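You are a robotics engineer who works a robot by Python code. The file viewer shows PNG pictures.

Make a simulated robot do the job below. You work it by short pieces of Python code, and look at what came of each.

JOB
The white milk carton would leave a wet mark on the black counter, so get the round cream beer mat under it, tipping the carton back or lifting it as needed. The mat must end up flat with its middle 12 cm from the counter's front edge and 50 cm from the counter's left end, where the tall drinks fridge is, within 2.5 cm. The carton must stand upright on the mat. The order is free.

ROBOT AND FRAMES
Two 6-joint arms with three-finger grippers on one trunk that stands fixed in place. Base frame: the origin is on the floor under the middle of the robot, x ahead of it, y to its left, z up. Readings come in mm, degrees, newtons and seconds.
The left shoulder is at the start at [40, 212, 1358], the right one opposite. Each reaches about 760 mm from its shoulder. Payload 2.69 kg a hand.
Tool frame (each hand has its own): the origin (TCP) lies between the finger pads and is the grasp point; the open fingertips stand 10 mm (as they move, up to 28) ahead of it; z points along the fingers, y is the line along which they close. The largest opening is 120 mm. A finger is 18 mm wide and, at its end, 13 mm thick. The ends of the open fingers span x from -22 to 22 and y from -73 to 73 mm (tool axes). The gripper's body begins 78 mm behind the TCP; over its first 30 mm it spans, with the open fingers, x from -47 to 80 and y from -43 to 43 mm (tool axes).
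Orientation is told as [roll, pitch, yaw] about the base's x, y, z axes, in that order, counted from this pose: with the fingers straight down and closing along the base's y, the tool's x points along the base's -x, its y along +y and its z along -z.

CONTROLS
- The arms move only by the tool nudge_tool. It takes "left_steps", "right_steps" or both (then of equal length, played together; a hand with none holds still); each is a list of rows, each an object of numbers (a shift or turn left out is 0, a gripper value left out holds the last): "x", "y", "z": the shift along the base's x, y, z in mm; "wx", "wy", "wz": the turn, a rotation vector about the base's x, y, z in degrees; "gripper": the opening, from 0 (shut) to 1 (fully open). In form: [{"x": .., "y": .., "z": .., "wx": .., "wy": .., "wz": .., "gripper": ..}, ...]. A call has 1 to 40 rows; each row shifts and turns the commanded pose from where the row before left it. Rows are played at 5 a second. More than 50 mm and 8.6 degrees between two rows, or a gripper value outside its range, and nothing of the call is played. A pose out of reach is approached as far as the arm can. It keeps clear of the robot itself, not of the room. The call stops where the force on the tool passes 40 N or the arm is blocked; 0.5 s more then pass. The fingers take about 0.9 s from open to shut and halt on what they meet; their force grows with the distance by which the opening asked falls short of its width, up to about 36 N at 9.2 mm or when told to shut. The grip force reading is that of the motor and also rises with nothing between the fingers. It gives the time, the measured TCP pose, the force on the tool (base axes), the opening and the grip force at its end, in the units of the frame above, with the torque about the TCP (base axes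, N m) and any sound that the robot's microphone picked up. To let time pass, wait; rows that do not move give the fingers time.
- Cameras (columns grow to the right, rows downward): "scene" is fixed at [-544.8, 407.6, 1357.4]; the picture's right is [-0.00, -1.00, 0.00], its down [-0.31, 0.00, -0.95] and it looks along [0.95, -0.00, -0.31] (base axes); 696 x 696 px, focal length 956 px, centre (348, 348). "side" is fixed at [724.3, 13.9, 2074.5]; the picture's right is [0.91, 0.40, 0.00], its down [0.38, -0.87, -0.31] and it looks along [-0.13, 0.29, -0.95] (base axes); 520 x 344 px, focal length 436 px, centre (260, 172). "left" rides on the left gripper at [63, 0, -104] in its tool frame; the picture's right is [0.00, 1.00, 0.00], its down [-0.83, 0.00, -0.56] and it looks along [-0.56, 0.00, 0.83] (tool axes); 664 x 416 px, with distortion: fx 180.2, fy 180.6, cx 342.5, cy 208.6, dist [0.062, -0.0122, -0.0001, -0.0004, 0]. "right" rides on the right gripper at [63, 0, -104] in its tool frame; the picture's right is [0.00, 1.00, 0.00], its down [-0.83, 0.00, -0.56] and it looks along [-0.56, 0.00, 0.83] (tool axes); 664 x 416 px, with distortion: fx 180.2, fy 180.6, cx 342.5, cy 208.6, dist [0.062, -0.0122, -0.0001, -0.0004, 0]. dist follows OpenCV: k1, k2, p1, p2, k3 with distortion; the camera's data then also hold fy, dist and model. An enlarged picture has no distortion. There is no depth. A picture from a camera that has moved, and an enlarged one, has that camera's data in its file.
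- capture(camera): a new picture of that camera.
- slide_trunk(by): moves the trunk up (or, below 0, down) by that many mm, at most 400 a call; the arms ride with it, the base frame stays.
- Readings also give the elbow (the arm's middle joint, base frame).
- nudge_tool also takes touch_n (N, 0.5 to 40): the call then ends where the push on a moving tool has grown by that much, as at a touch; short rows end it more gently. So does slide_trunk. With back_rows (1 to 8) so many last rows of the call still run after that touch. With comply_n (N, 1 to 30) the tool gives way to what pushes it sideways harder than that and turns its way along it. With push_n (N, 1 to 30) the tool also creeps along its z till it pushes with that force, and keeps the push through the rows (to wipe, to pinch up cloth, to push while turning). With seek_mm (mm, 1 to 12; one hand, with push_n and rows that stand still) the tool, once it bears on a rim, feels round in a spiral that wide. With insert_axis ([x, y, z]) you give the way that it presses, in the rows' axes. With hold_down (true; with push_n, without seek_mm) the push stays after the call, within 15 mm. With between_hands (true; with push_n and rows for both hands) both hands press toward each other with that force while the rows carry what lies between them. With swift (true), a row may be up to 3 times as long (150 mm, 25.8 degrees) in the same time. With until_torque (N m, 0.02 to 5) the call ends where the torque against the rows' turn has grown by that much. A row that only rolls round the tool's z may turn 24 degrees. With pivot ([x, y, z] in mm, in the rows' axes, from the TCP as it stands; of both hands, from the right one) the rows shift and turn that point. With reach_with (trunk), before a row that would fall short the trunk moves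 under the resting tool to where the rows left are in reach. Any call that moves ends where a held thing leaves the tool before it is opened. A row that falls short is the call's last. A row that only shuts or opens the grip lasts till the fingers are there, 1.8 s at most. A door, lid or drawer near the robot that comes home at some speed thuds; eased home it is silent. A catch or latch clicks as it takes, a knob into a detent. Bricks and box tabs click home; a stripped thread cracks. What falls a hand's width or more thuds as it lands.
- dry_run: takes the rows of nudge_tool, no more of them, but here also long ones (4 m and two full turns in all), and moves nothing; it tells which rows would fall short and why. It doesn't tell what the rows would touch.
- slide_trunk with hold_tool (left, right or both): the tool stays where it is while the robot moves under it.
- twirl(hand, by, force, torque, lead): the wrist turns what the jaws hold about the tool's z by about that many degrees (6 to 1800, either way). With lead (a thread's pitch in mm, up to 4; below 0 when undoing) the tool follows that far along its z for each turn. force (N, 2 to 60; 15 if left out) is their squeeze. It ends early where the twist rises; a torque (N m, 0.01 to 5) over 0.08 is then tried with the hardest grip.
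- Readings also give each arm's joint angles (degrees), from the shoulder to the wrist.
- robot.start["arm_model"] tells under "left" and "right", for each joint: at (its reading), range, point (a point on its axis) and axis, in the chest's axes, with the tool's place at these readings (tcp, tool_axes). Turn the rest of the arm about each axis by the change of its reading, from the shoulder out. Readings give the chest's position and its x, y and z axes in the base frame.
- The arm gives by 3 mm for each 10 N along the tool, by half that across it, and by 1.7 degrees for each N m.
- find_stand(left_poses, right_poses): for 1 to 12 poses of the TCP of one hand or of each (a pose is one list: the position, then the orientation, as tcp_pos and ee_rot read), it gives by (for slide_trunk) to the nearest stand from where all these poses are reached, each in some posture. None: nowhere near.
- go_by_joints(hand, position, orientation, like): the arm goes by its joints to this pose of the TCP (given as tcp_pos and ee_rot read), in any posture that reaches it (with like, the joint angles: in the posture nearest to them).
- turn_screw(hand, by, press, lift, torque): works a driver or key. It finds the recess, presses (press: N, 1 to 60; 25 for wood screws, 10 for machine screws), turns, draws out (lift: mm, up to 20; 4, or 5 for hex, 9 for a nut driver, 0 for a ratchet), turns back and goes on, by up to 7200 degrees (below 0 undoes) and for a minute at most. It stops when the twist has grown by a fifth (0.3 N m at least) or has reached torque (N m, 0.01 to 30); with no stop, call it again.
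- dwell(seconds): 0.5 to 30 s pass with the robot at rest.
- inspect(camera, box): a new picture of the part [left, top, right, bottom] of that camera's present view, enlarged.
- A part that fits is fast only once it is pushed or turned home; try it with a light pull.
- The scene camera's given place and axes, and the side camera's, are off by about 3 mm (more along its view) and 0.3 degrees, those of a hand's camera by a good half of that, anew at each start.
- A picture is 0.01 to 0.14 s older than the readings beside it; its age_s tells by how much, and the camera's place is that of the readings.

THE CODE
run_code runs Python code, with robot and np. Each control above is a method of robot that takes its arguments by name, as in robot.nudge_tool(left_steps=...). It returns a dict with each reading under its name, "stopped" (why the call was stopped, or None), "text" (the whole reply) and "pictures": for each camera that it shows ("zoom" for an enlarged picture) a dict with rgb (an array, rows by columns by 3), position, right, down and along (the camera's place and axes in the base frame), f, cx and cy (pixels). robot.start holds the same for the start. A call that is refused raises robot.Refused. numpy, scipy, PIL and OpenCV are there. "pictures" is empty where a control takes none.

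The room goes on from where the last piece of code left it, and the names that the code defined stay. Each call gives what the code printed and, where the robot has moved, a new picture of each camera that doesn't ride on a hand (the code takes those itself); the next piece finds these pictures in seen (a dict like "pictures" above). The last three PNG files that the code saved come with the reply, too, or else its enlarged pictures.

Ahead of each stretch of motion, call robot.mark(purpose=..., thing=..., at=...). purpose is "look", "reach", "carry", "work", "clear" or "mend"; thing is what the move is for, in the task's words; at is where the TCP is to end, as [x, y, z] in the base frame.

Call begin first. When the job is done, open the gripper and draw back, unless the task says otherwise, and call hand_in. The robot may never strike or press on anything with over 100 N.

Request:
begin()

```text
The code runs in /workdir/runs/start0.
clock: 0.0
left_tcp_pos: [303.2, 450.2, 1191.5]
left_ee_rot: [0.0, 0.0, 0.0]
left_wrist_force: [0.3, -0.5, 0.3]
left_wrist_torque: [-0.02, -0.02, -0.01]
left_finger_gap: 120.1
left_finger_force: 0.1
left_joint angles: [0.8, 102.1, 0.0, 108.6, 101.7, -86.9, 18.2]
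left_elbow: [66.9, 499.4, 1420.1]
right_tcp_pos: [520.2, -387.5, 1136.8]
right_ee_rot: [0.0, -0.1, 0.0]
right_wrist_force: [0.2, 0.1, -0.7]
right_wrist_torque: [-0.03, -0.02, -0.03]
right_finger_gap: 120.3
right_finger_force: 0.0
right_joint angles: [67.9, 21.5, 0.0, 46.1, 8.8, -115.1, -16.3]
right_elbow: [302.9, -319.5, 1280.1]
trunk travel left (down, up): [-484.0, 13.0]
chest position: [-0.2, 0.2, 1358.1]
chest axes: [[1.0, 0.0, -0.0002], [0.0, 1.0, -0.0001], [0.0002, 0.0001, 1.0]]
at 0 s; pictures: scene, side
```

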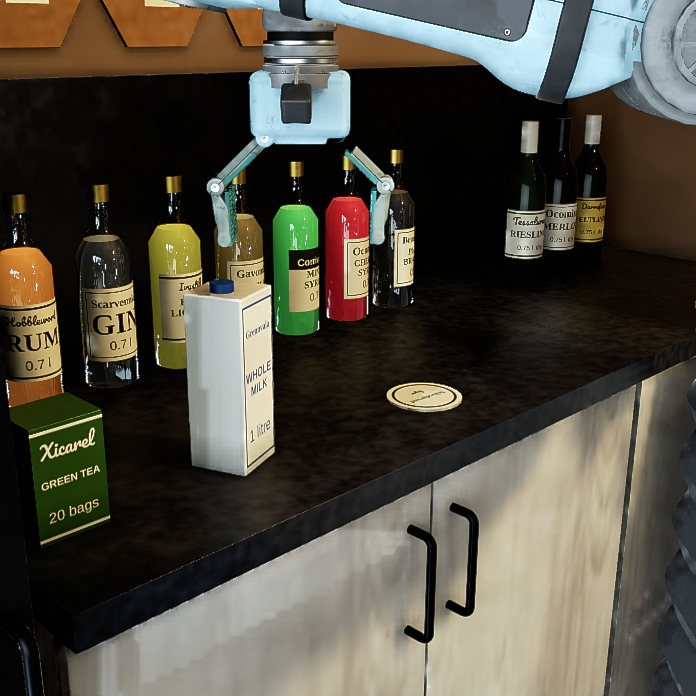

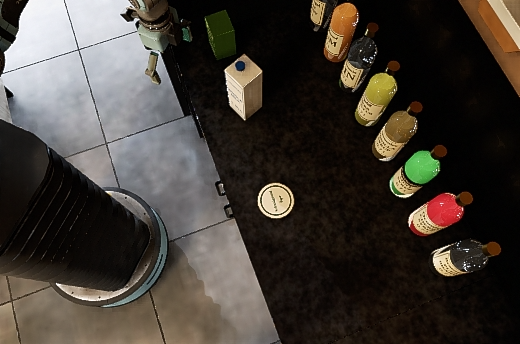

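```python
from PIL import Image
import cv2
print(robot.start.keys())
print(robot.start['arm_model'])
for k,p in robot.start['pictures'].items():
    print(k,{a:b for a,b in p.items() if a!='rgb'})
for c in ['left','right']:
    r=robot.capture(camera=c)
    p=r['pictures'][c]
    print({a:b for a,b in p.items() if a!='rgb'})
    Image.fromarray(p['rgb']).resize((1328,832),Image.LANCZOS).save(c+'.png')
```

```text
dict_keys(['stopped', 'text', 'clock', 'left_tcp_pos', 'left_ee_rot', 'left_wrist_force', 'left_wrist_torque', 'left_finger_gap', 'left_finger_force', 'left_joint angles', 'left_elbow', 'right_tcp_pos', 'right_ee_rot', 'right_wrist_force', 'right_wrist_torque', 'right_finger_gap', 'right_finger_force', 'right_joint angles', 'right_elbow', 'trunk travel left (down, up)', 'chest position', 'chest axes', 'pictures', 'arm_model'])
{'left': {'at': [0.75, 102.06, 0.0, 108.56, 101.69, -86.9, 18.17], 'range': [[-66.0, 170.0], [-23.0, 147.0], [0.0, 0.0], [2.0, 144.0], [-164.0, 164.0], [-115.0, 115.0], [-172.0, 172.0]], 'point': [[39.8, 147.2, 0.1], [39.8, 211.9, 0.1], [39.5, 297.9, 18.5], [66.7, 498.6, 61.8], [147.9, 500.5, 63.3], [302.0, 449.9, 54.5], [302.1, 449.9, -0.5]], 'axis': [[0.0, -1.0, -0.0001], [0.9999, 0.0, 0.0133], [0.0, 0.0, 0.0], [0.013, 0.209, -0.9778], [-0.9488, 0.3113, 0.0539], [-0.3118, -0.9502, -0.0001], [-0.0002, 0.0, 1.0]], 'slides': [False, False, False, False, False, False, False], 'tcp': [302.1, 449.9, -165.9], 'tool_axes': [[-1.0, 0.0, -0.0002], [0.0, 1.0, 0.0], [0.0002, 0.0, -1.0]]}, 'right': {'at': [67.87, 21.5, 0.0, 46.05, 8.77, -115.07, -16.29], 'range': [[-66.0, 170.0], [-23.0, 147.0], [0.0, 0.0], [2.0, 144.0], [-164.0, 164.0], [-115.0, 115.0], [-172.0, 172.0]], 'point': [[39.8, -147.5, 0.1], [39.8, -212.2, 0.1], [115.6, -244.4, -30.7], [302.9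, -319.6, -77.0], [379.3, -346.4, -69.4], [520.5, -387.7, -0.5], [520.5, -387.7, -55.5]], 'axis': [[0.0, -1.0, -0.0001], [-0.3766, 0.0001, -0.9264], [0.0, 0.0, 0.0], [-0.3395, -0.9305, 0.1379], [0.8693, -0.2543, 0.4238], [-0.2807, -0.9598, -0.0002], [0.0002, 0.0002, -1.0]], 'slides': [False, False, False, False, False, False, False], 'tcp': [520.5, -387.6, -220.9], 'tool_axes': [[-1.0, 0.0002, -0.0002], [0.0002, 1.0, 0.0002], [0.0002, 0.0002, -1.0]]}}
scene {'position': array([-544.8,  407.6, 1357.4]), 'right': array([-1.e-04, -1.e+00,  0.e+00]), 'down': array([-0.3142,  0.    , -0.9493]), 'along': array([ 9.493e-01, -1.000e-04, -3.142e-01]), 'f': 956.1, 'cx': 348.0, 'cy': 348.0, 'age_s': 0.074}
right {'position': array([ 458.4, -387.6, 1240.6]), 'right': array([-6.8e-03,  1.0e+00, -3.0e-04]), 'down': array([0.8312, 0.0058, 0.556 ]), 'along': array([ 0.556 ,  0.0035, -0.8312]), 'f': 180.2, 'cx': 342.5, 'cy': 208.6, 'fy': 180.6, 'dist': array([ 0.062 , -0.0122, -0.0001, -0.0004,  0.    ]), 'model': 'radial', 'age_s': 0.08}
left {'position': array([ 240.5,  450.2, 1295.4]), 'right': array([ 5.8e-03,  1.0e+00, -1.0e-04]), 'down': array([ 0.8311, -0.0047,  0.5561]), 'along': array([ 0.5561, -0.0033, -0.8311]), 'f': 180.2, 'cx': 342.5, 'cy': 208.6, 'fy': 180.6, 'dist': array([ 0.062 , -0.0122, -0.0001, -0.0004,  0.    ]), 'model': 'radial', 'age_s': 0.081}
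side {'position': array([ 724.3,   13.9, 2074.5]), 'right': array([0.9145, 0.4047, 0.    ]), 'down': array([ 0.3842, -0.8683, -0.3136]), 'along': array([-0.1269,  0.2868, -0.9496]), 'f': 435.6, 'cx': 260.0, 'cy': 172.0, 'age_s': 0.09}
{'position': array([ 240.5,  450.2, 1295.4]), 'right': array([ 5.8e-03,  1.0e+00, -1.0e-04]), 'down': array([ 0.8311, -0.0047,  0.5561]), 'along': array([ 0.5561, -0.0033, -0.8311]), 'f': 180.2, 'cx': 342.5, 'cy': 208.6, 'fy': 180.6, 'dist': array([ 0.062 , -0.0122, -0.0001, -0.0004,  0.    ]), 'model': 'radial', 'age_s': 0.081}
{'position': array([ 458.4, -387.6, 1240.6]), 'right': array([-6.8e-03,  1.0e+00, -3.0e-04]), 'down': array([0.8312, 0.0058, 0.556 ]), 'along': array([ 0.556 ,  0.0035, -0.8312]), 'f': 180.2, 'cx': 342.5, 'cy': 208.6, 'fy': 180.6, 'dist': array([ 0.062 , -0.0122, -0.0001, -0.0004,  0.    ]), 'model': 'radial', 'age_s': 0.08}
at 0 s; pictures: left.png, right.png
```

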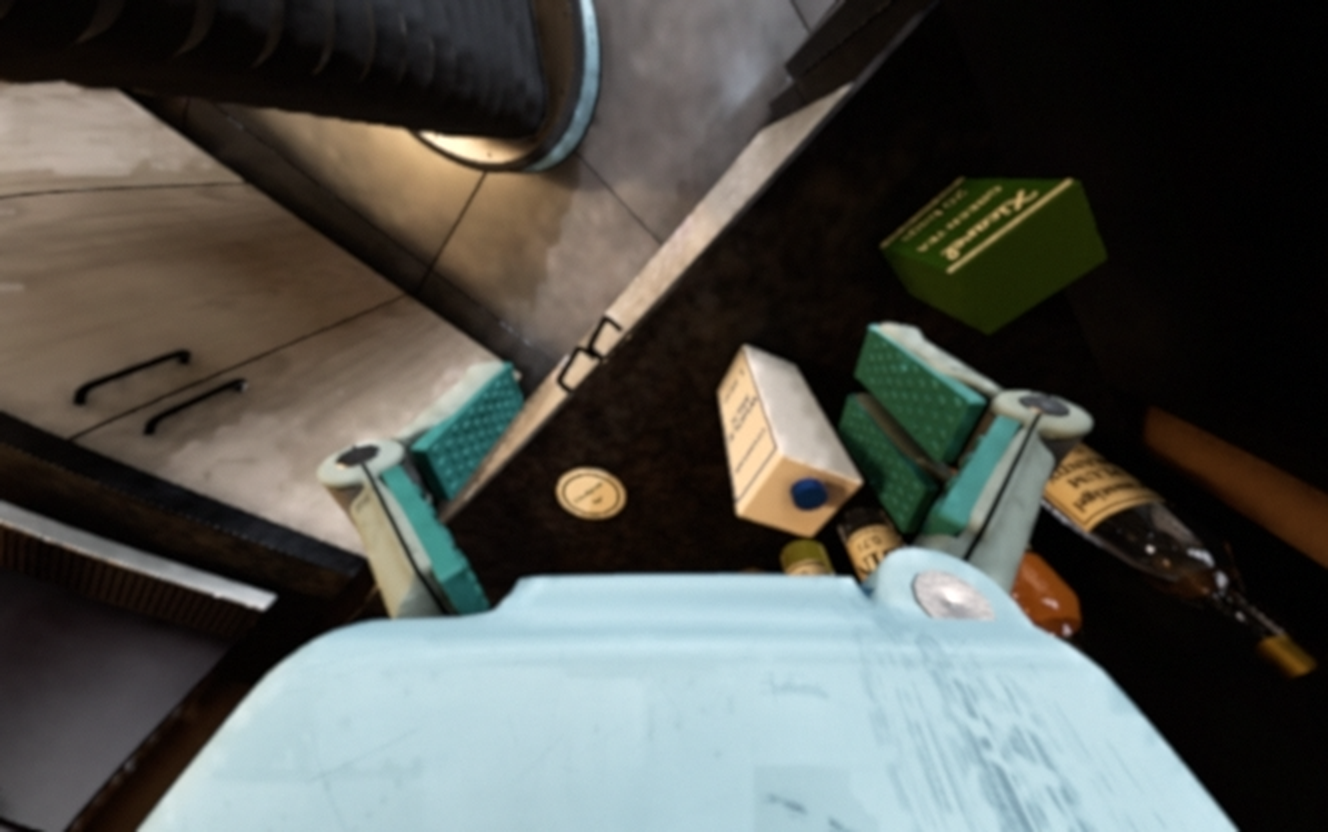

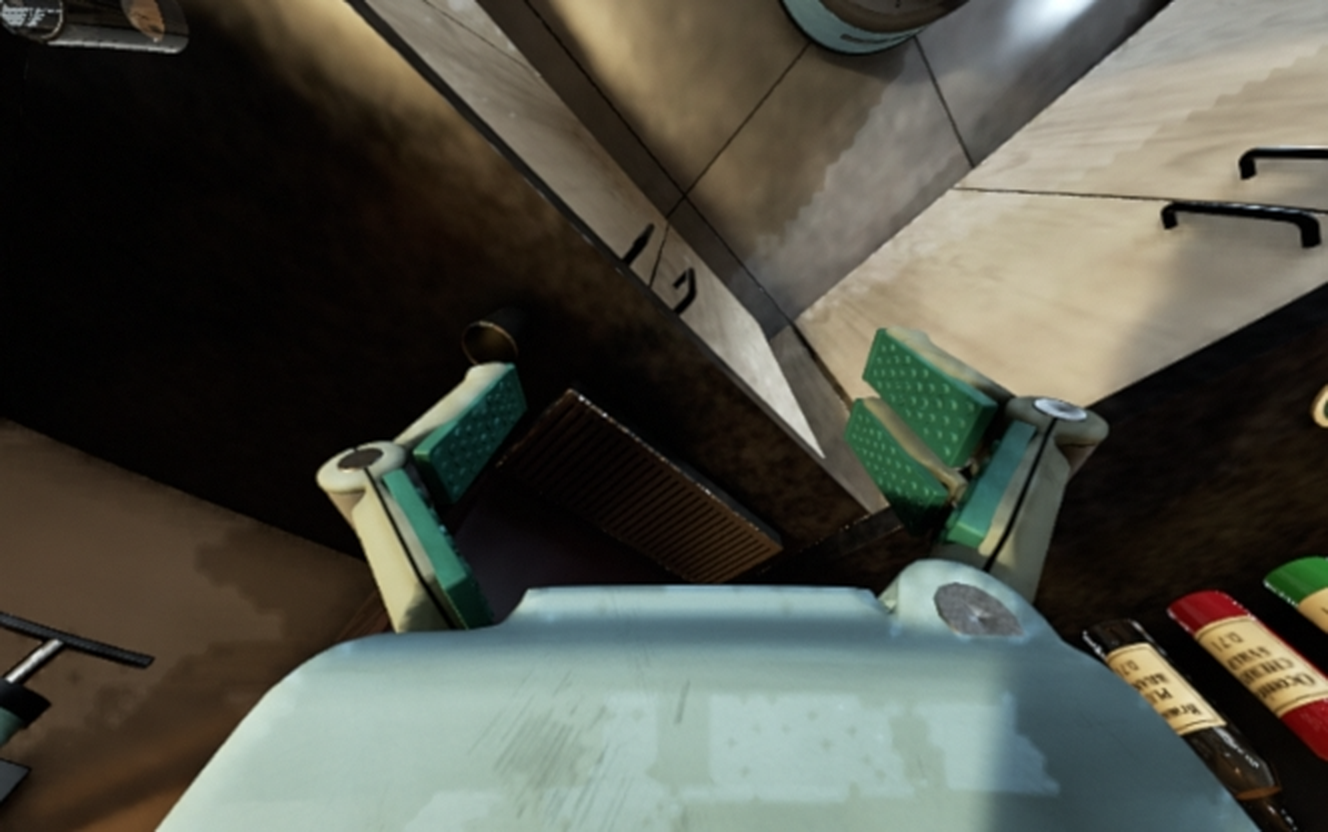

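```python
P0=dict(robot.start['pictures'])
def zoom(cam,box,name,gamma=1.0):
    r=robot.inspect(camera=cam,box=box)
    p=r['pictures']['zoom']
    im=(255*(p['rgb']/255.)**gamma).astype(np.uint8)
    Image.fromarray(im).save(name+'.png')
    print(name,p['rgb'].shape,{a:b for a,b in p.items() if a!='rgb'})
    return p
Z1=zoom('scene',[150,250,480,500],'z1',0.7)
Z2=zoom('scene',[0,380,316,696],'z2',0.5)
Z3=zoom('side',[120,0,360,240],'z3',0.5)
```

```text
z1 (696, 696, 3) {'position': array([-544.8,  407.6, 1357.4]), 'right': array([-1.e-04, -1.e+00,  0.e+00]), 'down': array([-0.3142,  0.    , -0.9493]), 'along': array([ 9.493e-01, -1.000e-04, -3.142e-01]), 'f': 2016.5, 'cx': 417.6, 'cy': 291.1, 'age_s': 0.074}
z2 (696, 696, 3) {'position': array([-544.8,  407.6, 1357.4]), 'right': array([-1.e-04, -1.e+00,  0.e+00]), 'down': array([-0.3142,  0.    , -0.9493]), 'along': array([ 9.493e-01, -1.000e-04, -3.142e-01]), 'f': 2105.9, 'cx': 766.5, 'cy': -70.5, 'age_s': 0.074}
z3 (344, 520, 3) {'position': array([ 724.3,   13.9, 2074.5]), 'right': array([0.9145, 0.4047, 0.    ]), 'down': array([ 0.3842, -0.8683, -0.3136]), 'along': array([-0.1269,  0.2868, -0.9496]), 'f': 624.3, 'cx': 288.7, 'cy': 246.5, 'age_s': 0.09}
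at 0 s; pictures: z1.png, z2.png, z3.png
```

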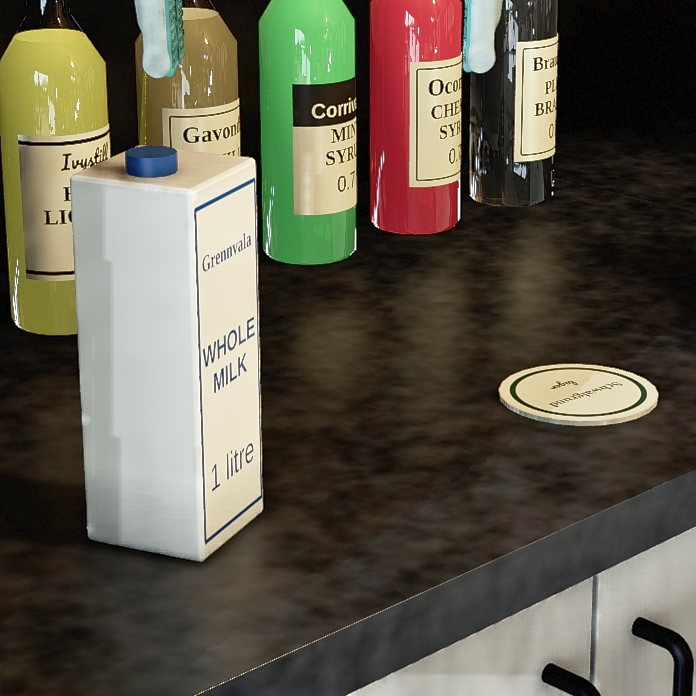

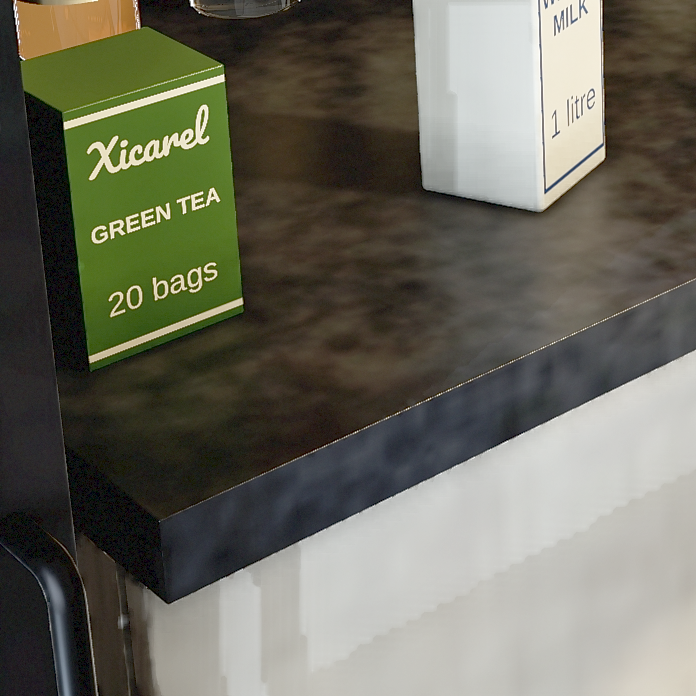

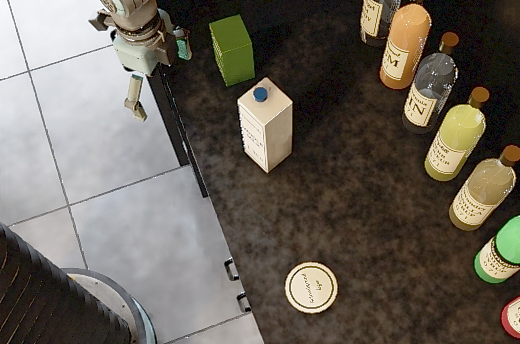

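```python
Z4=zoom('side',[200,45,300,125],'z4',0.7)
Z5=zoom('side',[230,170,320,230],'z5',0.7)
Z6=zoom('scene',[366,338,482,454],'z6',0.7)
for n in ['z4','z5']:
    Image.open(n+'.png').resize((1040,688),Image.LANCZOS).save(n+'.png')
```

```text
z4 (344, 520, 3) {'position': array([ 724.3,   13.9, 2074.5]), 'right': array([0.9145, 0.4047, 0.    ]), 'down': array([ 0.3842, -0.8683, -0.3136]), 'along': array([-0.1269,  0.2868, -0.9496]), 'f': 1872.9, 'cx': 303.0, 'cy': 546.1, 'age_s': 0.09}
z5 (344, 520, 3) {'position': array([ 724.3,   13.9, 2074.5]), 'right': array([0.9145, 0.4047, 0.    ]), 'down': array([ 0.3842, -0.8683, -0.3136]), 'along': array([-0.1269,  0.2868, -0.9496]), 'f': 2497.2, 'cx': 174.0, 'cy': 11.5, 'age_s': 0.09}
z6 (696, 696, 3) {'position': array([-544.8,  407.6, 1357.4]), 'right': array([-1.e-04, -1.e+00,  0.e+00]), 'down': array([-0.3142,  0.    , -0.9493]), 'along': array([ 9.493e-01, -1.000e-04, -3.142e-01]), 'f': 5736.7, 'cx': -108.0, 'cy': 60.0, 'age_s': 0.074}
at 0 s; pictures: z6.png, z4.png, z5.png
```

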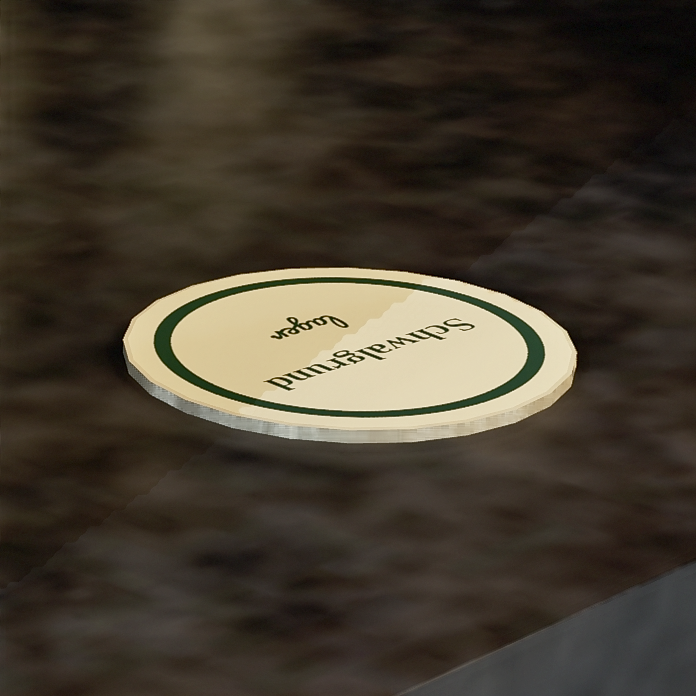

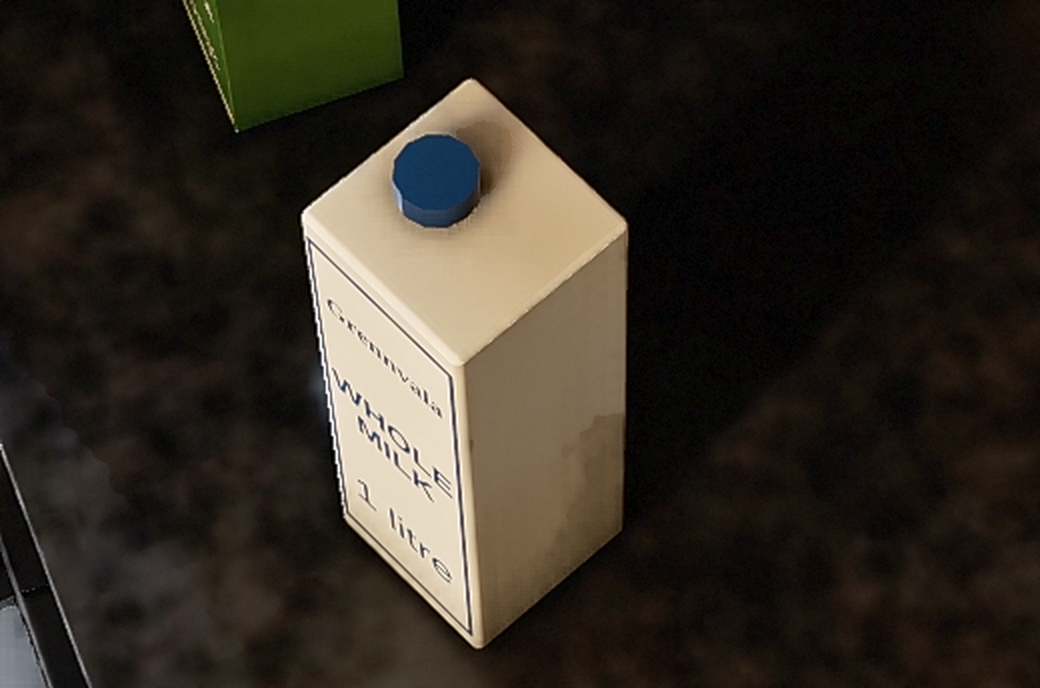

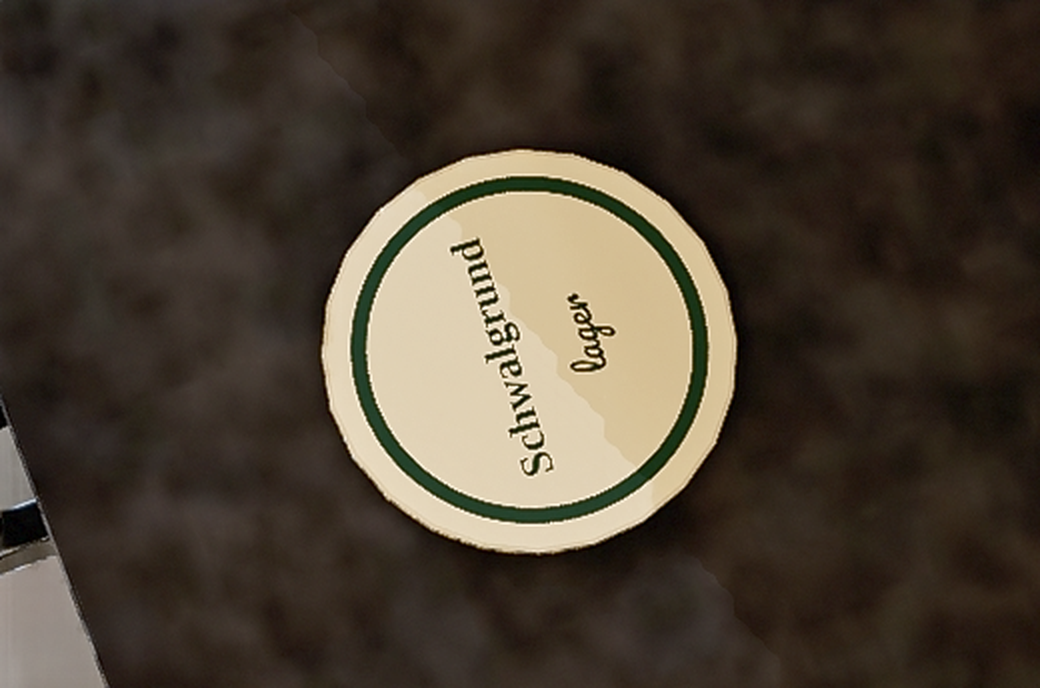

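```python
np.set_printoptions(precision=1,suppress=True)
def ray(p,u,v):
    if 'dist' in p:
        K=np.array([[p['f'],0,p['cx']],[0,p['fy'],p['cy']],[0,0,1]])
        x,y=cv2.undistortPointsIter(np.array([[[u,v]]],float),K,p['dist'],None,None,(3,200,1e-9))[0,0]
    else:
        x,y=(u-p['cx'])/p['f'],(v-p['cy'])/p['f']
    d=p['right']*x+p['down']*y+p['along']
    return np.array(p['position'],float),d/np.linalg.norm(d)
def tri(*rs):
    A=np.zeros((3,3));b=np.zeros(3)
    for o,d in rs:
        M=np.eye(3)-np.outer(d,d);A+=M;b+=M@o
    X=np.linalg.solve(A,b)
    return X,[round(float(np.linalg.norm(np.cross(X-o,d))),1) for o,d in rs]
def onz(r,z):
    o,d=r;return o+d*(z-o[2])/d[2]
def proj(p,X):
    q=np.array(X,float)-p['position'];c=np.array([q@p['right'],q@p['down'],q@p['along']])
    if 'dist' in p:
        K=np.array([[p['f'],0,p['cx']],[0,p['fy'],p['cy']],[0,0,1]])
        return cv2.projectPoints(c[None],np.zeros(3),np.zeros(3),K,p['dist'])[0][0,0]
    return np.array([p['cx']+p['f']*c[0]/c[2],p['cy']+p['f']*c[1]/c[2]])
L0=P0['left']
print('mat',tri(ray(Z6,350,345),ray(Z5,529/2,350/2)))
print('mat',tri(ray(Z6,350,345),ray(Z5,529/2,350/2),ray(L0,591/2,493/2)))
print('cap',tri(ray(Z1,151,151),ray(Z4,436/2,172/2)))
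# top corners
print('A',tri(ray(Z1,194,191),ray(Z4,302/2,214/2)))
print('B',tri(ray(Z1,255,158),ray(Z4,461/2,364/2)))
print('D',tri(ray(Z1,70,177),ray(Z4,471/2,78/2)))
print('Ab',tri(ray(Z1,202,562),ray(Z4,345/2,525/2)))
print('Bb',tri(ray(Z1,263,511),ray(Z4,480/2,650/2)))
```

```text
mat (array([640.9, 308.1, 899.1]), [2.1, 2.1])
mat (array([641. , 307. , 900.5]), [2.1, 2.8, 2.1])
cap (array([ 433.9,  543.5, 1108.7]), [3.2, 3.2])
A (array([ 400.1,  519.6, 1097.7]), [3.9, 3.9])
B (array([ 463.9,  494.2, 1097.2]), [3.2, 3.2])
D (array([ 426.7,  583.4, 1097.4]), [3.2, 3.2])
Ab (array([399.9, 520.6, 898.1]), [1.9, 1.9])
Bb (array([462.7, 494.7, 898.7]), [3.0, 3.0])
at 0 s; pictures: none, as the robot has not moved
```

```python
for zc in [897,900]:
    print(zc)
    print('corner',onz(ray(Z2,161,520),zc),'left end',onz(ray(Z2,66,447),zc))
    E=[onz(ray(Z2,161,520),zc),onz(ray(Z2,695,279),zc),onz(ray(Z1,196,694),zc),onz(ray(Z1,695,469),zc),onz(ray(Z6,695,561),zc),onz(ray(P0['scene'],690,331),zc)]
    print(np.array(E))
    S=[onz(ray(Z4,0,443/2),zc),onz(ray(Z4,92/2,686/2),zc),onz(ray(Z5,0,395/2),zc),onz(ray(Z5,107/2,686/2),zc),onz(ray(P0['side'],281,343),zc)]
    print(np.array(S))
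    Lf=[onz(ray(L0,u/2,v/2),zc) for u,v in [(850,97),(700,251),(600,365),(500,471)]]
    print(np.array(Lf))
    print('mat',onz(ray(Z6,350,345),zc+3),onz(ray(Z5,529/2,350/2),zc+3),onz(ray(L0,591/2,493/2),zc+3))
    print('diam',np.linalg.norm(onz(ray(Z6,123,345),zc+3)-onz(ray(Z6,577,345),zc+3)),np.linalg.norm(onz(ray(Z5,321/2,175),zc+3)-onz(ray(Z5,737/2,175),zc+3)))
Z7=zoom('left',[370,0,560,120],'z7',0.45)
Z8=zoom('left',[250,150,450,290],'z8',0.7)
Z9=zoom('side',[100,0,230,90],'z9',0.45)
```

```text
897
corner [138.4 635.6 897. ] left end [188.6 687.2 897. ]
[[ 138.4  635.6  897. ]
 [ 330.8  440.6  897. ]
 [ 265.2  507.9  897. ]
 [ 521.4  248.3  897. ]
 [ 524.   245.2  897. ]
 [ 933.8 -146.5  897. ]]
[[275.2 502.9 897. ]
 [346.1 432.4 897. ]
 [528.2 248.6 897. ]
 [581.7 194.5 897. ]
 [799.  -24.  897. ]]
[[196.  584.4 897. ]
 [306.2 464.9 897. ]
 [430.8 346.4 897. ]
 [599.3 179.7 897. ]]
mat [637.  306.4 900. ] [641.2 310.  900. ] [642.9 304.6 900. ]
diam 100.17242320649294 100.84446233611307
900
corner [133.9 634.1 900. ] left end [183.8 685.4 900. ]
[[ 133.9  634.1  900. ]
 [ 325.1  440.4  900. ]
 [ 260.   507.3  900. ]
 [ 514.4  249.4  900. ]
 [ 517.   246.3  900. ]
 [ 924.1 -142.8  900. ]]
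[[276.4 501.7 900. ]
 [347.1 431.3 900. ]
 [528.7 248.  900. ]
 [582.1 194.  900. ]
 [798.8 -23.9 900. ]]
[[196.3 583.4 900. ]
 [305.7 464.8 900. ]
 [429.4 347.2 900. ]
 [596.6 181.8 900. ]]
mat [629.3 307.1 903. ] [641.5 309.3 903. ] [639.8 305.7 903. ]
diam 99.51541124842674 100.58687750255972
z7 (415, 664, 3) {'position': array([ 240.5,  450.2, 1295.4]), 'right': array([ 0.,  1., -0.]), 'down': array([ 0.8, -0. ,  0.6]), 'along': array([ 0.6, -0. , -0.8]), 'f': 656.8, 'cx': -88.3, 'cy': 717.5, 'age_s': 0.081}
z8 (415, 664, 3) {'position': array([ 240.5,  450.2, 1295.4]), 'right': array([ 0.,  1., -0.]), 'down': array([ 0.8, -0. ,  0.6]), 'along': array([ 0.6, -0. , -0.8]), 'f': 540.4, 'cx': 310.4, 'cy': 174.2, 'age_s': 0.081}
z9 (344, 520, 3) {'position': array([ 724.3,   13.9, 2074.5]), 'right': array([0.9, 0.4, 0. ]), 'down': array([ 0.4, -0.9, -0.3]), 'along': array([-0.1,  0.3, -0.9]), 'f': 1664.8, 'cx': 623.1, 'cy': 657.4, 'age_s': 0.09}
at 0 s; pictures: z7.png, z8.png, z9.png
```

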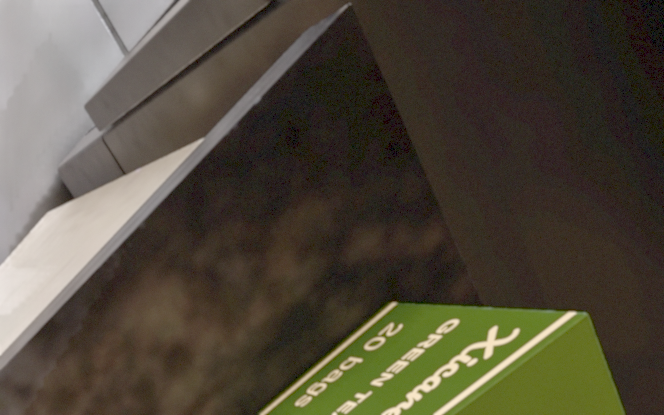

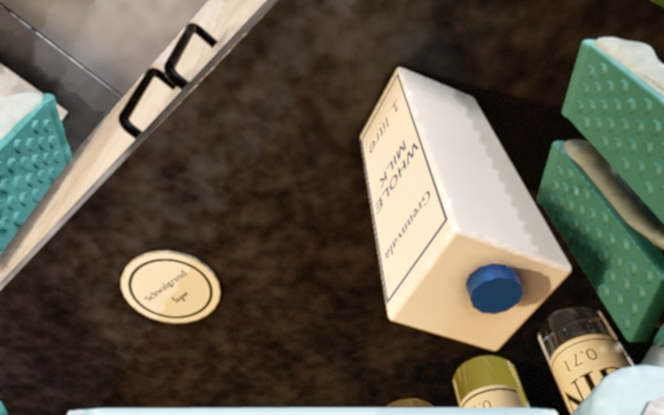

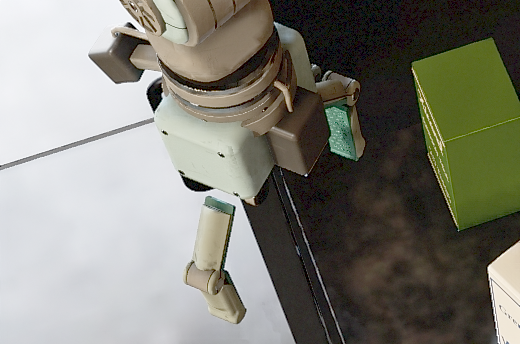

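```python
np.set_printoptions(precision=2,suppress=True)
print(tri(ray(Z2,161,520),ray(Z7,350,4)), onz(ray(Z7,350,4),898), onz(ray(Z7,480,303),898))
C=np.array([139.5,637.5]); 
eu=np.array([799-275.2,-24-502.9]);eu/=np.linalg.norm(eu); ev=np.array([-eu[1],eu[0]])
print(eu,ev,np.degrees(np.arctan2(eu[1],eu[0])))
def uv(X): 
    d=np.array(X[:2])-C; return np.array([d@eu,d@ev])
G=C+500*eu+120*ev
print('goal',G,'mat uv',uv([641,307]),'carton uv',uv([445,539]))
top=[onz(ray(Z4,u/2,v/2),1097) for u,v in [(302,214),(461,366),(628,222),(471,77)]]
print(np.array(top),np.mean(top,0))
top2=[onz(ray(Z8,u,v),1097) for u,v in [(456,233),(388,319),(497,352),(571,269)]]
print(np.array(top2),np.mean(top2,0))
for t in (top,top2):
    for i in range(4):
        d=t[(i+1)%4]-t[i];print(np.linalg.norm(d).round(1),np.degrees(np.arctan2(d[1],d[0])).round(1),end=' | ')
    print()
# bottle caps
for n,a,b in [('rum',(17,195),None),('gin',(100,185),(373,28)),('liq',(173,177),(393,66)),('gav',(238,170),(416,107)),('mint',(296,162),(440,152)),('cherry',(349,156),(466,198)),('plum',(396,150),(493,249))]:
    if b: 
        X,e=tri(ray(P0['scene'],*a),ray(P0['side'],*b));print(n,X,e,uv(X))
print('tea',onz(ray(Z2,243,312),898),tri(ray(Z2,224,64),ray(Z9,449,140)))
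```

```text
(array([144.38, 637.7 , 893.  ]), [0.1, 0.1]) [145.56 635.47 898.  ] [252.81 740.96 898.  ]
[ 0.71 -0.71] [0.71 0.71] -45.16904578006239
goal [577.11 367.51] mat uv [587.95 122.65] carton uv [285.24 147.21]
[[ 399.39  524.4  1097.  ]
 [ 463.88  497.23 1097.  ]
 [ 489.29  561.21 1097.  ]
 [ 425.84  587.71 1097.  ]] [ 444.6   542.64 1097.  ]
[[ 407.36  518.58 1097.  ]
 [ 467.26  490.64 1097.  ]
 [ 495.03  554.41 1097.  ]
 [ 431.08  579.5  1097.  ]] [ 450.18  535.79 1097.  ]
70.0 -22.8 | 68.8 68.3 | 68.8 157.3 | 68.6 -112.7 | 
66.1 -25.0 | 69.6 66.5 | 68.7 158.6 | 65.4 -111.3 | 
gin [ 706.96  734.58 1169.77] [4.2, 4.2] [331.22 470.88]
liq [ 785.43  653.24 1168.83] [4.4, 4.4] [444.23 469.18]
gav [ 868.04  572.67 1167.08] [4.6, 4.6] [559.61 470.97]
mint [ 950.41  490.24 1166.96] [2.6, 2.6] [676.14 471.27]
cherry [1031.53  409.36 1166.66] [3.9, 3.9] [790.69 471.78]
plum [1112.54  327.59 1166.11] [2.3, 2.3] [905.8  471.58]
tea [297.54 642.19 898.  ] (array([ 301.56,  646.05, 1018.35]), [4.6, 4.6])
at 0 s; pictures: none, as the robot has not moved
```

```python
from scipy.spatial.transform import Rotation as Rot
Za=zoom('scene',[190,40,410,260],'za',0.7)
Zb=zoom('left',[400,0,664,200],'zb',0.4)
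Zc=zoom('right',[200,100,480,300],'zc',0.5)
def Rm(rpy): return Rot.from_euler('xyz',rpy,degrees=True)
R0=np.diag([-1,1,-1.])
def row(p0,r0,p1,r1,g=None):
    d=np.array(p1,float)-p0; w=(Rm(r1)*Rm(r0).inv()).as_rotvec(degrees=True)
    o=dict(x=d[0],y=d[1],z=d[2],wx=w[0],wy=w[1],wz=w[2])
    if g is not None:o['gripper']=g
    return {k:float(v) for k,v in o.items()}
p0=np.array(robot.start['left_tcp_pos']);r0=robot.start['left_ee_rot']
for pit in [-25,-30,-35,-40,-45]:
    r=robot.dry_run(left_steps=[row(p0,r0,[628,318,935],[0,pit,20])])
    print(pit,r['text'])
    print(robot.find_stand(left_poses=[[628,318,935,0,pit,20]])['text'])
```

```text
za (696, 696, 3) {'position': array([-544.8,  407.6, 1357.4]), 'right': array([-0., -1.,  0.]), 'down': array([-0.31,  0.  , -0.95]), 'along': array([ 0.95, -0.  , -0.31]), 'f': 3024.8, 'cx': 499.9, 'cy': 974.4, 'age_s': 0.074}
zb (415, 664, 3) {'position': array([ 240.5,  450.2, 1295.4]), 'right': array([ 0.01,  1.  , -0.  ]), 'down': array([ 0.83, -0.  ,  0.56]), 'along': array([ 0.56, -0.  , -0.83]), 'f': 391.9, 'cx': -61.5, 'cy': 432.1, 'age_s': 0.081}
zc (415, 664, 3) {'position': array([ 458.4, -387.6, 1240.6]), 'right': array([-0.01,  1.  , -0.  ]), 'down': array([0.83, 0.01, 0.56]), 'along': array([ 0.56,  0.  , -0.83]), 'f': 381.3, 'cx': 336.5, 'cy': 224.7, 'age_s': 0.08}
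-25 left hand would fall short: row 1 (row 1: joint 2 at its end (1 is at the shoulder); short by 239.0 mm and 17.0 degrees; the last pose is in reach with the trunk moved by -50.0 mm; with reach_with the robot looks for a place from which the rows are in reach)
by: -200.0
-30 left hand would fall short: row 1 (row 1: joint 2 at its end (1 is at the shoulder); short by 233.0 mm and 19.0 degrees; the last pose is in reach with the trunk moved by -150.0 mm; with reach_with the robot looks for a place from which the rows are in reach)
by: -200.0
-35 left hand would fall short: row 1 (row 1: joint 2 at its end (1 is at the shoulder); short by 227.0 mm and 21.0 degrees; another posture of the arm reaches the last pose; with reach_with the robot looks for a place from which the rows are in reach)
by: -200.0
-40 left hand would fall short: row 1 (row 1: joint 2 at its end (1 is at the shoulder); short by 222.0 mm and 23.0 degrees; another posture of the arm reaches the last pose; with reach_with the robot looks for a place from which the rows are in reach)
by: -200.0
-45 left hand would fall short: row 1 (row 1: joint 2 at its end (1 is at the shoulder); short by 216.0 mm and 25.0 degrees; another posture of the arm reaches the last pose; with reach_with the robot looks for a place from which the rows are in reach)
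by: -200.0
at 0 s; pictures: scene, side, za.png, zb.png, zc.png
```

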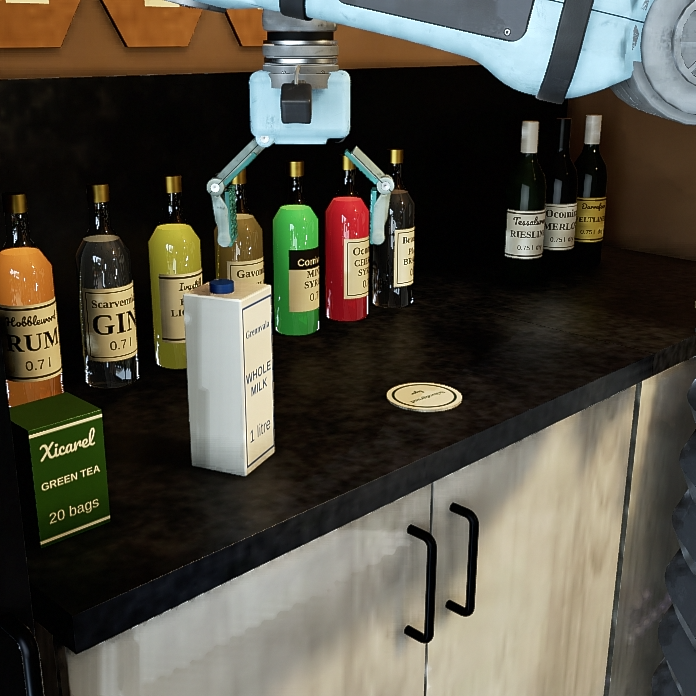

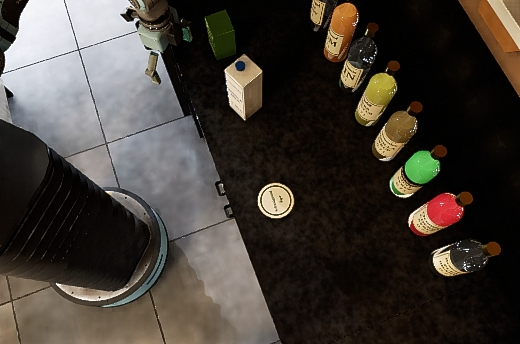

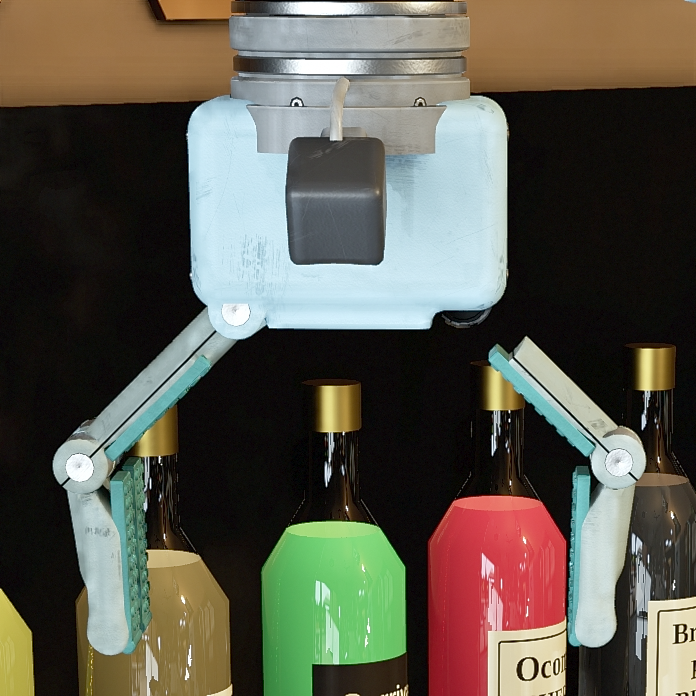

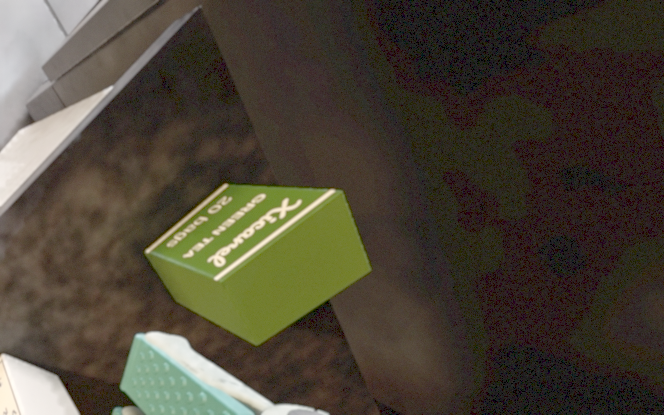

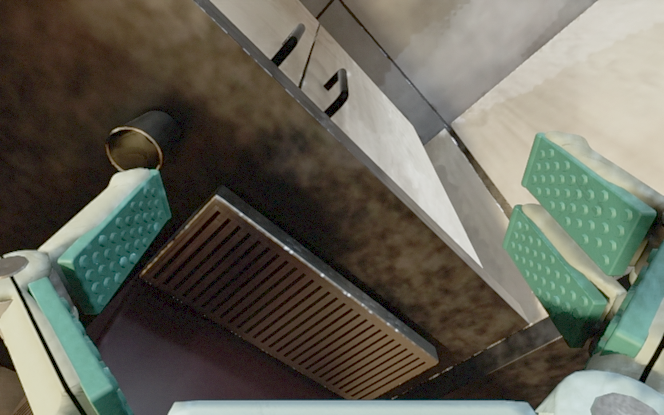

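```python
from scipy.optimize import least_squares
AM=robot.start['arm_model']
def fk(q,hand='left',cz=1358.1):
    m=AM[hand];R=np.eye(3);t=np.array([-0.2,0.2,cz]);pts=[]
    for i in range(7):
        p=np.array(m['point'][i]);a=np.array(m['axis'][i])
        pts.append(R@p+t)
        if np.linalg.norm(a)<.5: continue
        Ri=Rot.from_rotvec(a/np.linalg.norm(a)*np.radians(q[i]-m['at'][i])).as_matrix()
        t=t+R@(p-Ri@p);R=R@Ri
    return R@np.array(m['tcp'])+t,R@np.array(m['tool_axes']).T,np.array(pts)
IDX=[0,1,3,4,5,6]
def ik(p,rpy,q0,hand='left',cz=1358.1):
    Rt=Rm(rpy).as_matrix()@R0; rg=np.array(AM[hand]['range'])[IDX]
    def f(x):
        q=np.zeros(7);q[IDX]=x
        P,R,_=fk(q,hand,cz)
        return np.r_[P-p,200*Rot.from_matrix(R@Rt.T).as_rotvec()]
    s=least_squares(f,np.clip(np.array(q0,float)[IDX],rg[:,0]+.01,rg[:,1]-.01),bounds=(rg[:,0],rg[:,1]),max_nfev=60)
    q=np.zeros(7);q[IDX]=s.x
    return q,np.linalg.norm(s.fun)
rng=np.random.default_rng(0)
def allik(p,rpy,hand='left',cz=1358.1,n=14):
    rg=np.array(AM[hand]['range']);out=[]
    for k in range(n):
        q,e=ik(np.array(p,float),rpy,rg[:,0]+rng.random(7)*(rg[:,1]-rg[:,0]),hand,cz)
        if e<1 and not any(np.abs(q-o).max()<2 for o in out): out.append(q)
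    return out
np.set_printoptions(precision=1,suppress=True,linewidth=200)
import time;t=time.time()
for name,p,rpy,dz in [('start',p0,r0,0),('mat',[628,318,935],[0,-45,15],0),('mat',[628,318,935],[0,-35,15],-100),('mat',[628,318,935],[0,-25,15],-150),
   ('carton',[446,539,1070],[0,-45,67.5],0),('carton',[446,539,1070],[0,-45,67.5],-100),('carton',[446,539,1070],[0,-45,-22.5],-100),('goal',[577,367,1073],[0,-45,45],-100)]:
    print(name,p,rpy,dz)
    for q in allik(p,rpy,cz=1358.1+dz):
        pts=fk(q,cz=1358.1+dz)[2]
        print('   ',q,'elbow',pts[3],'wrist',pts[5])
print(time.time()-t)
```

```text
start [ 303.2  450.2 1191.5] [0.0, 0.0, 0.0] 0
    [  22.5   77.8    0.   108.5  -94.   115.  -160. ] elbow [  88.9  498.7 1311.8] wrist [ 302.2  450.5 1411.7]
    [  -0.6  103.3    0.   108.3  -77.5   85.3 -162.2] elbow [  68.   497.4 1425.3] wrist [ 303.3  450.2 1411.9]
    [  22.5   77.9    0.   108.5   86.  -115.    20. ] elbow [  88.8  498.8 1312. ] wrist [ 302.1  450.5 1411.7]
    [ -0.4 103.1   0.  108.3 102.4 -85.5  17.9] elbow [  67.8  497.6 1424.7] wrist [ 303.1  450.2 1411.9]
mat [628, 318, 935] [0, -45, 15] 0
    [ 39.7   7.7   0.   41.8  -4.7 -37.6  15.1] elbow [ 246.5  251.4 1152.4] wrist [ 477.4  277.6 1090.8]
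mat [628, 318, 935] [0, -35, 15] -100
    [ 46.8   9.5   0.   57.9   0.8 -70.5  10.1] elbow [ 269.3  260.5 1080.4] wrist [ 505.9  285.3 1115.5]
mat [628, 318, 935] [0, -25, 15] -150
    [ 60.2   9.9   0.   47.1   1.8 -82.8   7.6] elbow [ 304.1  262.5 1088.9] wrist [ 538.   293.9 1134.7]
carton [446, 539, 1070] [0, -45, 67.5] 0
    [ 23.1  35.4   0.   91.2  -5.5 -92.8  58.1] elbow [ 158.8  381.8 1149.1] wrist [ 386.3  395.  1225.8]
    [-64.9 144.6   0.   91.1  58.3 -41.6 144.7] elbow [ 267.8  381.8 1434.7] wrist [ 386.3  395.1 1225.9]
carton [446, 539, 1070] [0, -45, 67.5] -100
    [  34.3   39.4    0.    97.9   -2.2 -108.    50.5] elbow [ 190.1  398.4 1086.9] wrist [ 386.3  395.  1225.8]
    [ -45.   140.6    0.    97.9 -111.1   48.6  -54.5] elbow [ 219.4  398.3 1398.7] wrist [ 386.4  395.  1225.9]
    [-45.  140.5   0.   97.9  68.9 -48.7 125.5] elbow [ 219.2  398.4 1398.7] wrist [ 386.3  395.1 1225.9]
carton [446, 539, 1070] [0, -45, -22.5] -100
    [-30.4 105.2   0.   70.1 -17.6  41.2 106.6] elbow [ 102.3  495.1 1310.4] wrist [ 302.1  598.7 1225.9]
    [-30.3 105.1   0.   70.1 162.2 -41.2 -73.2] elbow [ 102.1  495.2 1310.2] wrist [ 302.   598.5 1225.9]
    [ 16.3  74.8   0.   70.1 -78.8  67.  134.3] elbow [  87.8  495.1 1192.4] wrist [ 302.1  598.7 1225.9]
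    [ 16.2  74.9   0.   70.1 101.3 -66.9 -45.7] elbow [  87.5  495.2 1192.6] wrist [ 302.   598.6 1225.8]
goal [577, 367, 1073] [0, -45, 45] -100
    [ 48.1   7.5   0.   85.3 -22.8 -96.7  30.6] elbow [ 274.4  250.6 1084.7] wrist [ 466.8  256.8 1228.8]
    [  48.1    7.5    0.    85.2  157.2   96.7 -149.4] elbow [ 274.5  250.6 1084.9] wrist [ 466.9  256.8 1228.9]
6.004043817520142
at 0 s; pictures: none, as the robot has not moved
```

```python
CC=np.array([446,539.]);cy=np.radians(-22.5)
def hand_pts(gap):
    k=gap/2+15; dz=np.sqrt(60**2-(k-31)**2); zk=-81+dz; zt=zk+50
    P=[]
    for s,xs in [(1,[-22,0,22]),(-1,[-9,9])]:
        for x in xs:
            for z in np.linspace(zk,zt,5):
                P+= [[x,s*gap/2,z],[x,s*(gap/2+13),z]]
            P+=[[x,s*(k+8),zk]]
            for f in [.25,.5,.75]:
                P+=[[x,s*(31+f*(k-31)-10*dz/60),-81+f*dz+10*(k-31)/60]]
    for x in [-47,0,35]:
        for y in [-43,0,43]:
            for z in [-78,-110,-140,-180,-220]: P.append([x,y,z])
    for y in [-15,15]: P+=[[80,y,-95],[92,y,-125]]
    return np.array(P,float)
def d_carton(W,c=CC):
    d=W[:,:2]-c; a=d@[np.cos(cy),np.sin(cy)]; b=d@[-np.sin(cy),np.cos(cy)]
    q=np.c_[abs(a)-35,abs(b)-35,W[:,2]-1098]
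    box=np.linalg.norm(np.maximum(q,0),axis=1)+np.minimum(q.max(1),0)
    q2=np.c_[np.hypot(a+13,b)-14,W[:,2]-1110]
    cap=np.linalg.norm(np.maximum(q2,0),axis=1)
    return min(box.min(),cap.min())
M0=np.array([641,307.5]); 
rpy_m=[12,-45,10]
Rt=Rm(rpy_m).as_matrix()@R0
print('down in tool',np.round(Rt.T@[0,0,-1]*100),'tool z',np.round(Rt[:,2]*100))
tip=np.array([22,0,26.5]); off=Rt@tip; print('off',off)
dirn=(G-M0)/np.linalg.norm(G-M0)
contact=np.r_[M0+12*dirn,901]; Pm=contact-off; print('TCP at touch',Pm)
W=hand_pts(0)@Rt.T+Pm; o=np.argsort(W[:,2])[:5]; print(np.c_[hand_pts(0)[o],W[o]])
qm,e=ik(Pm,rpy_m,[40,8,0,42,-5,-38,15]);print(qm,e)
print(ik(Pm+np.r_[G-M0,0],rpy_m,qm))
Pa=Pm+[-55,-5,85]
qa,e=ik(Pa,rpy_m,qm);print(Pa,qa,e)
qs=np.array(robot.start['left_joint angles'])
for s in np.linspace(0,1,11):
    P,R,pts=fk(qs+(qa-qs)*s); W=hand_pts(120)@R.T+P
    print(round(s,1),P,Rot.from_matrix(R@R0).as_euler('xyz',degrees=True),'clear',round(d_carton(W)),'minz',round(W[:,2].min()),'elbow',pts[3])
```

```text
down in tool [ 71. -15.  69.] tool z [ 65.  32. -69.]
off [  1.8   5.9 -33.9]
TCP at touch [630.5 309.8 934.9]
[[ 22.    0.   26.8 632.5 315.8 900.8]
 [ 22.   13.   26.8 628.4 328.  902.7]
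 [  9.  -13.   26.8 645.6 305.2 908.1]
 [ 22.    0.   14.3 624.4 311.8 909.4]
 [  9.    0.   26.8 641.5 317.4 910. ]]
[ 43.4   3.    0.   34.5 -26.6 -37.9  29. ] 4.020366569289074e-13
(array([ 25.1,  11.9,   0. ,  65.5, -10.1, -48.9,  17.8]), np.float64(4.3713688295574377e-13))
[ 575.5  304.8 1019.9] [ 27.8   3.5   0.   83.3 -16.7 -69.2  14.5] 8.076737663104903e-13
0.0 [ 302.   450.  1192.6] [ 0. -0. -0.] clear 114 minz 1183 elbow [  66.4  498.8 1420.1]
0.1 [ 334.9  469.5 1166.2] [ 0.8 -8.3  1.6] clear 77 minz 1154 elbow [  66.6  505.1 1371.4]
0.2 [ 367.   483.4 1140. ] [  1.5 -15.6   3.8] clear 44 minz 1126 elbow [  71.4  502.7 1322.6]
0.3 [ 397.7  490.8 1113.8] [  2.  -22.    6.2] clear 9 minz 1098 elbow [  80.6  491.8 1275.5]
0.4 [ 427.1  490.6 1088.1] [  2.5 -27.4   8.8] clear -7 minz 1072 elbow [  93.8  472.5 1231.9]
0.5 [ 455.2  481.9 1064. ] [  3.1 -31.8  11.1] clear -32 minz 1047 elbow [ 110.2  445.6 1193.3]
0.6 [ 482.2  464.1 1042.6] [  3.9 -35.4  12.9] clear -28 minz 1025 elbow [ 128.8  411.8 1161. ]
0.7 [ 508.   436.9 1025.7] [  5.1 -38.3  14. ] clear -9 minz 1007 elbow [ 148.5  372.1 1136.2]
0.8 [ 532.5  400.8 1015.1] [  6.7 -40.8  14. ] clear 29 minz 995 elbow [ 167.9  327.6 1119.6]
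0.9 [ 555.2  356.3 1012.7] [  9.  -42.9  12.7] clear 78 minz 991 elbow [ 185.6  279.7 1111.6]
1.0 [ 575.5  304.8 1019.9] [ 12. -45.  10.] clear 134 minz 996 elbow [ 200.5  229.9 1112.2]
at 0 s; pictures: none, as the robot has not moved
```

```python
def jpath(qa,show=False):
    m=1e9;L=0;Pp=None
    for s in np.linspace(0,1,21):
        P,R,pts=fk(qs+(qa-qs)*s); W=hand_pts(120)@R.T+P; c=d_carton(W); m=min(m,c)
        if Pp is not None: L+=np.linalg.norm(P-Pp)
        Pp=P
        if show and round(s*20)%2==0: print(round(s,1),P,Rot.from_matrix(R@R0).as_euler('xyz',degrees=True),'clear',round(c),'minz',round(W[:,2].min()),'elbow',pts[3])
    return round(m),round(L)
for Pa,ra in [([480,300,1120],[8,-45,10]),([450,300,1120],[8,-45,10]),([420,330,1130],[6,-40,5]),([400,350,1130],[4,-35,5]),([370,390,1140],[0,-25,0]),([350,410,1150],[0,-18,0]),([330,420,1140],[5,-12,0]),([340,420,1150],[10,-15,0]),([380,370,1100],[10,-25,5]),([420,350,1070],[12,-30,8]),([470,320,1060],[12,-40,10])]:
    qa,e=ik(np.array(Pa,float),ra,[20,30,0,100,20,-100,15])
    print(Pa,ra,qa,round(e,1),jpath(qa),round(np.linalg.norm(np.array(Pa)-p0)))
    print('    ',robot.dry_run(left_steps=[row(p0,r0,Pa,ra)])['text'])
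```

```text
[480, 300, 1120] [8, -45, 10] [  21.2    9.5    0.   122.8   -6.3 -101.1    9.7] 0.0 (15, 307) 243
     left hand would fall short: row 1 (row 1: joint 2 at its end (1 is at the shoulder); short by 71.0 mm and 14.0 degrees; another posture of the arm reaches the last pose; with reach_with the robot looks for a place from which the rows are in reach)
[450, 300, 1120] [8, -45, 10] [  16.9   11.1    0.   130.3   -5.2 -104.5   11. ] 0.0 (25, 289) 222
     left hand would fall short: row 1 (row 1: joint 2 at its end (1 is at the shoulder); short by 54.0 mm and 12.0 degrees; another posture of the arm reaches the last pose; with reach_with the robot looks for a place from which the rows are in reach)
[420, 330, 1130] [6, -40, 5] [  15.    34.4    0.   134.2   23.1 -106.7   25.5] 0.0 (44, 223) 179
     every row is in reach
[400, 350, 1130] [4, -35, 5] [  12.6   48.6    0.   133.5   38.7 -102.2   34.6] 0.0 (53, 183) 152
     every row is in reach
[370, 390, 1140] [0, -25, 0] [ -4.4  90.    0.  125.4  71.9 -66.5  39.2] 0.5 (63, 110) 104
     left hand would fall short: row 1 (row 1: the arm can't take that pose from this posture; short by 66.0 mm and 16.0 degrees; the last pose is in reach with the trunk moved by -50.0 mm; with reach_with the robot looks for a place from which the rows are in reach)
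[350, 410, 1150] [0, -18, 0] [  0.5  90.    0.  120.6  81.  -75.8  31.8] 3.9 (67, 80) 74
     left hand would fall short: row 1 (row 1: the arm can't take that pose from this posture; short by 36.0 mm and 9.0 degrees; the last pose is in reach with the trunk moved by -100.0 mm; with reach_with the robot looks for a place from which the rows are in reach)
[330, 420, 1140] [5, -12, 0] [  2.   86.3   0.  122.3  77.3 -86.3  32.8] 0.0 (70, 69) 65
     every row is in reach
[340, 420, 1150] [10, -15, 0] [  12.7   72.8    0.   125.4   66.1 -103.4   32.4] 0.0 (77, 75) 63
     every row is in reach
[380, 370, 1100] [10, -25, 5] [  13.8   43.     0.   129.2   33.3 -113.5   27.4] 0.0 (45, 174) 144
     every row is in reach
[420, 350, 1070] [12, -30, 8] [  15.1   24.4    0.   122.6    8.4 -109.7   15.5] 0.0 (17, 239) 196
     left hand would fall short: row 1 (row 1: joint 2 at its end (1 is at the shoulder); short by 25.0 mm and 4.0 degrees; another posture of the arm reaches the last pose; with reach_with the robot looks for a place from which the rows are in reach)
[470, 320, 1060] [12, -40, 10] [ 15.7  10.4   0.  116.   -8.6 -94.7  11.3] 0.0 (1, 305) 249
     left hand would fall short: row 1 (row 1: joint 2 at its end (1 is at the shoulder); short by 76.0 mm and 13.0 degrees; another posture of the arm reaches the last pose; with reach_with the robot looks for a place from which the rows are in reach)
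at 0 s; pictures: scene, side
```

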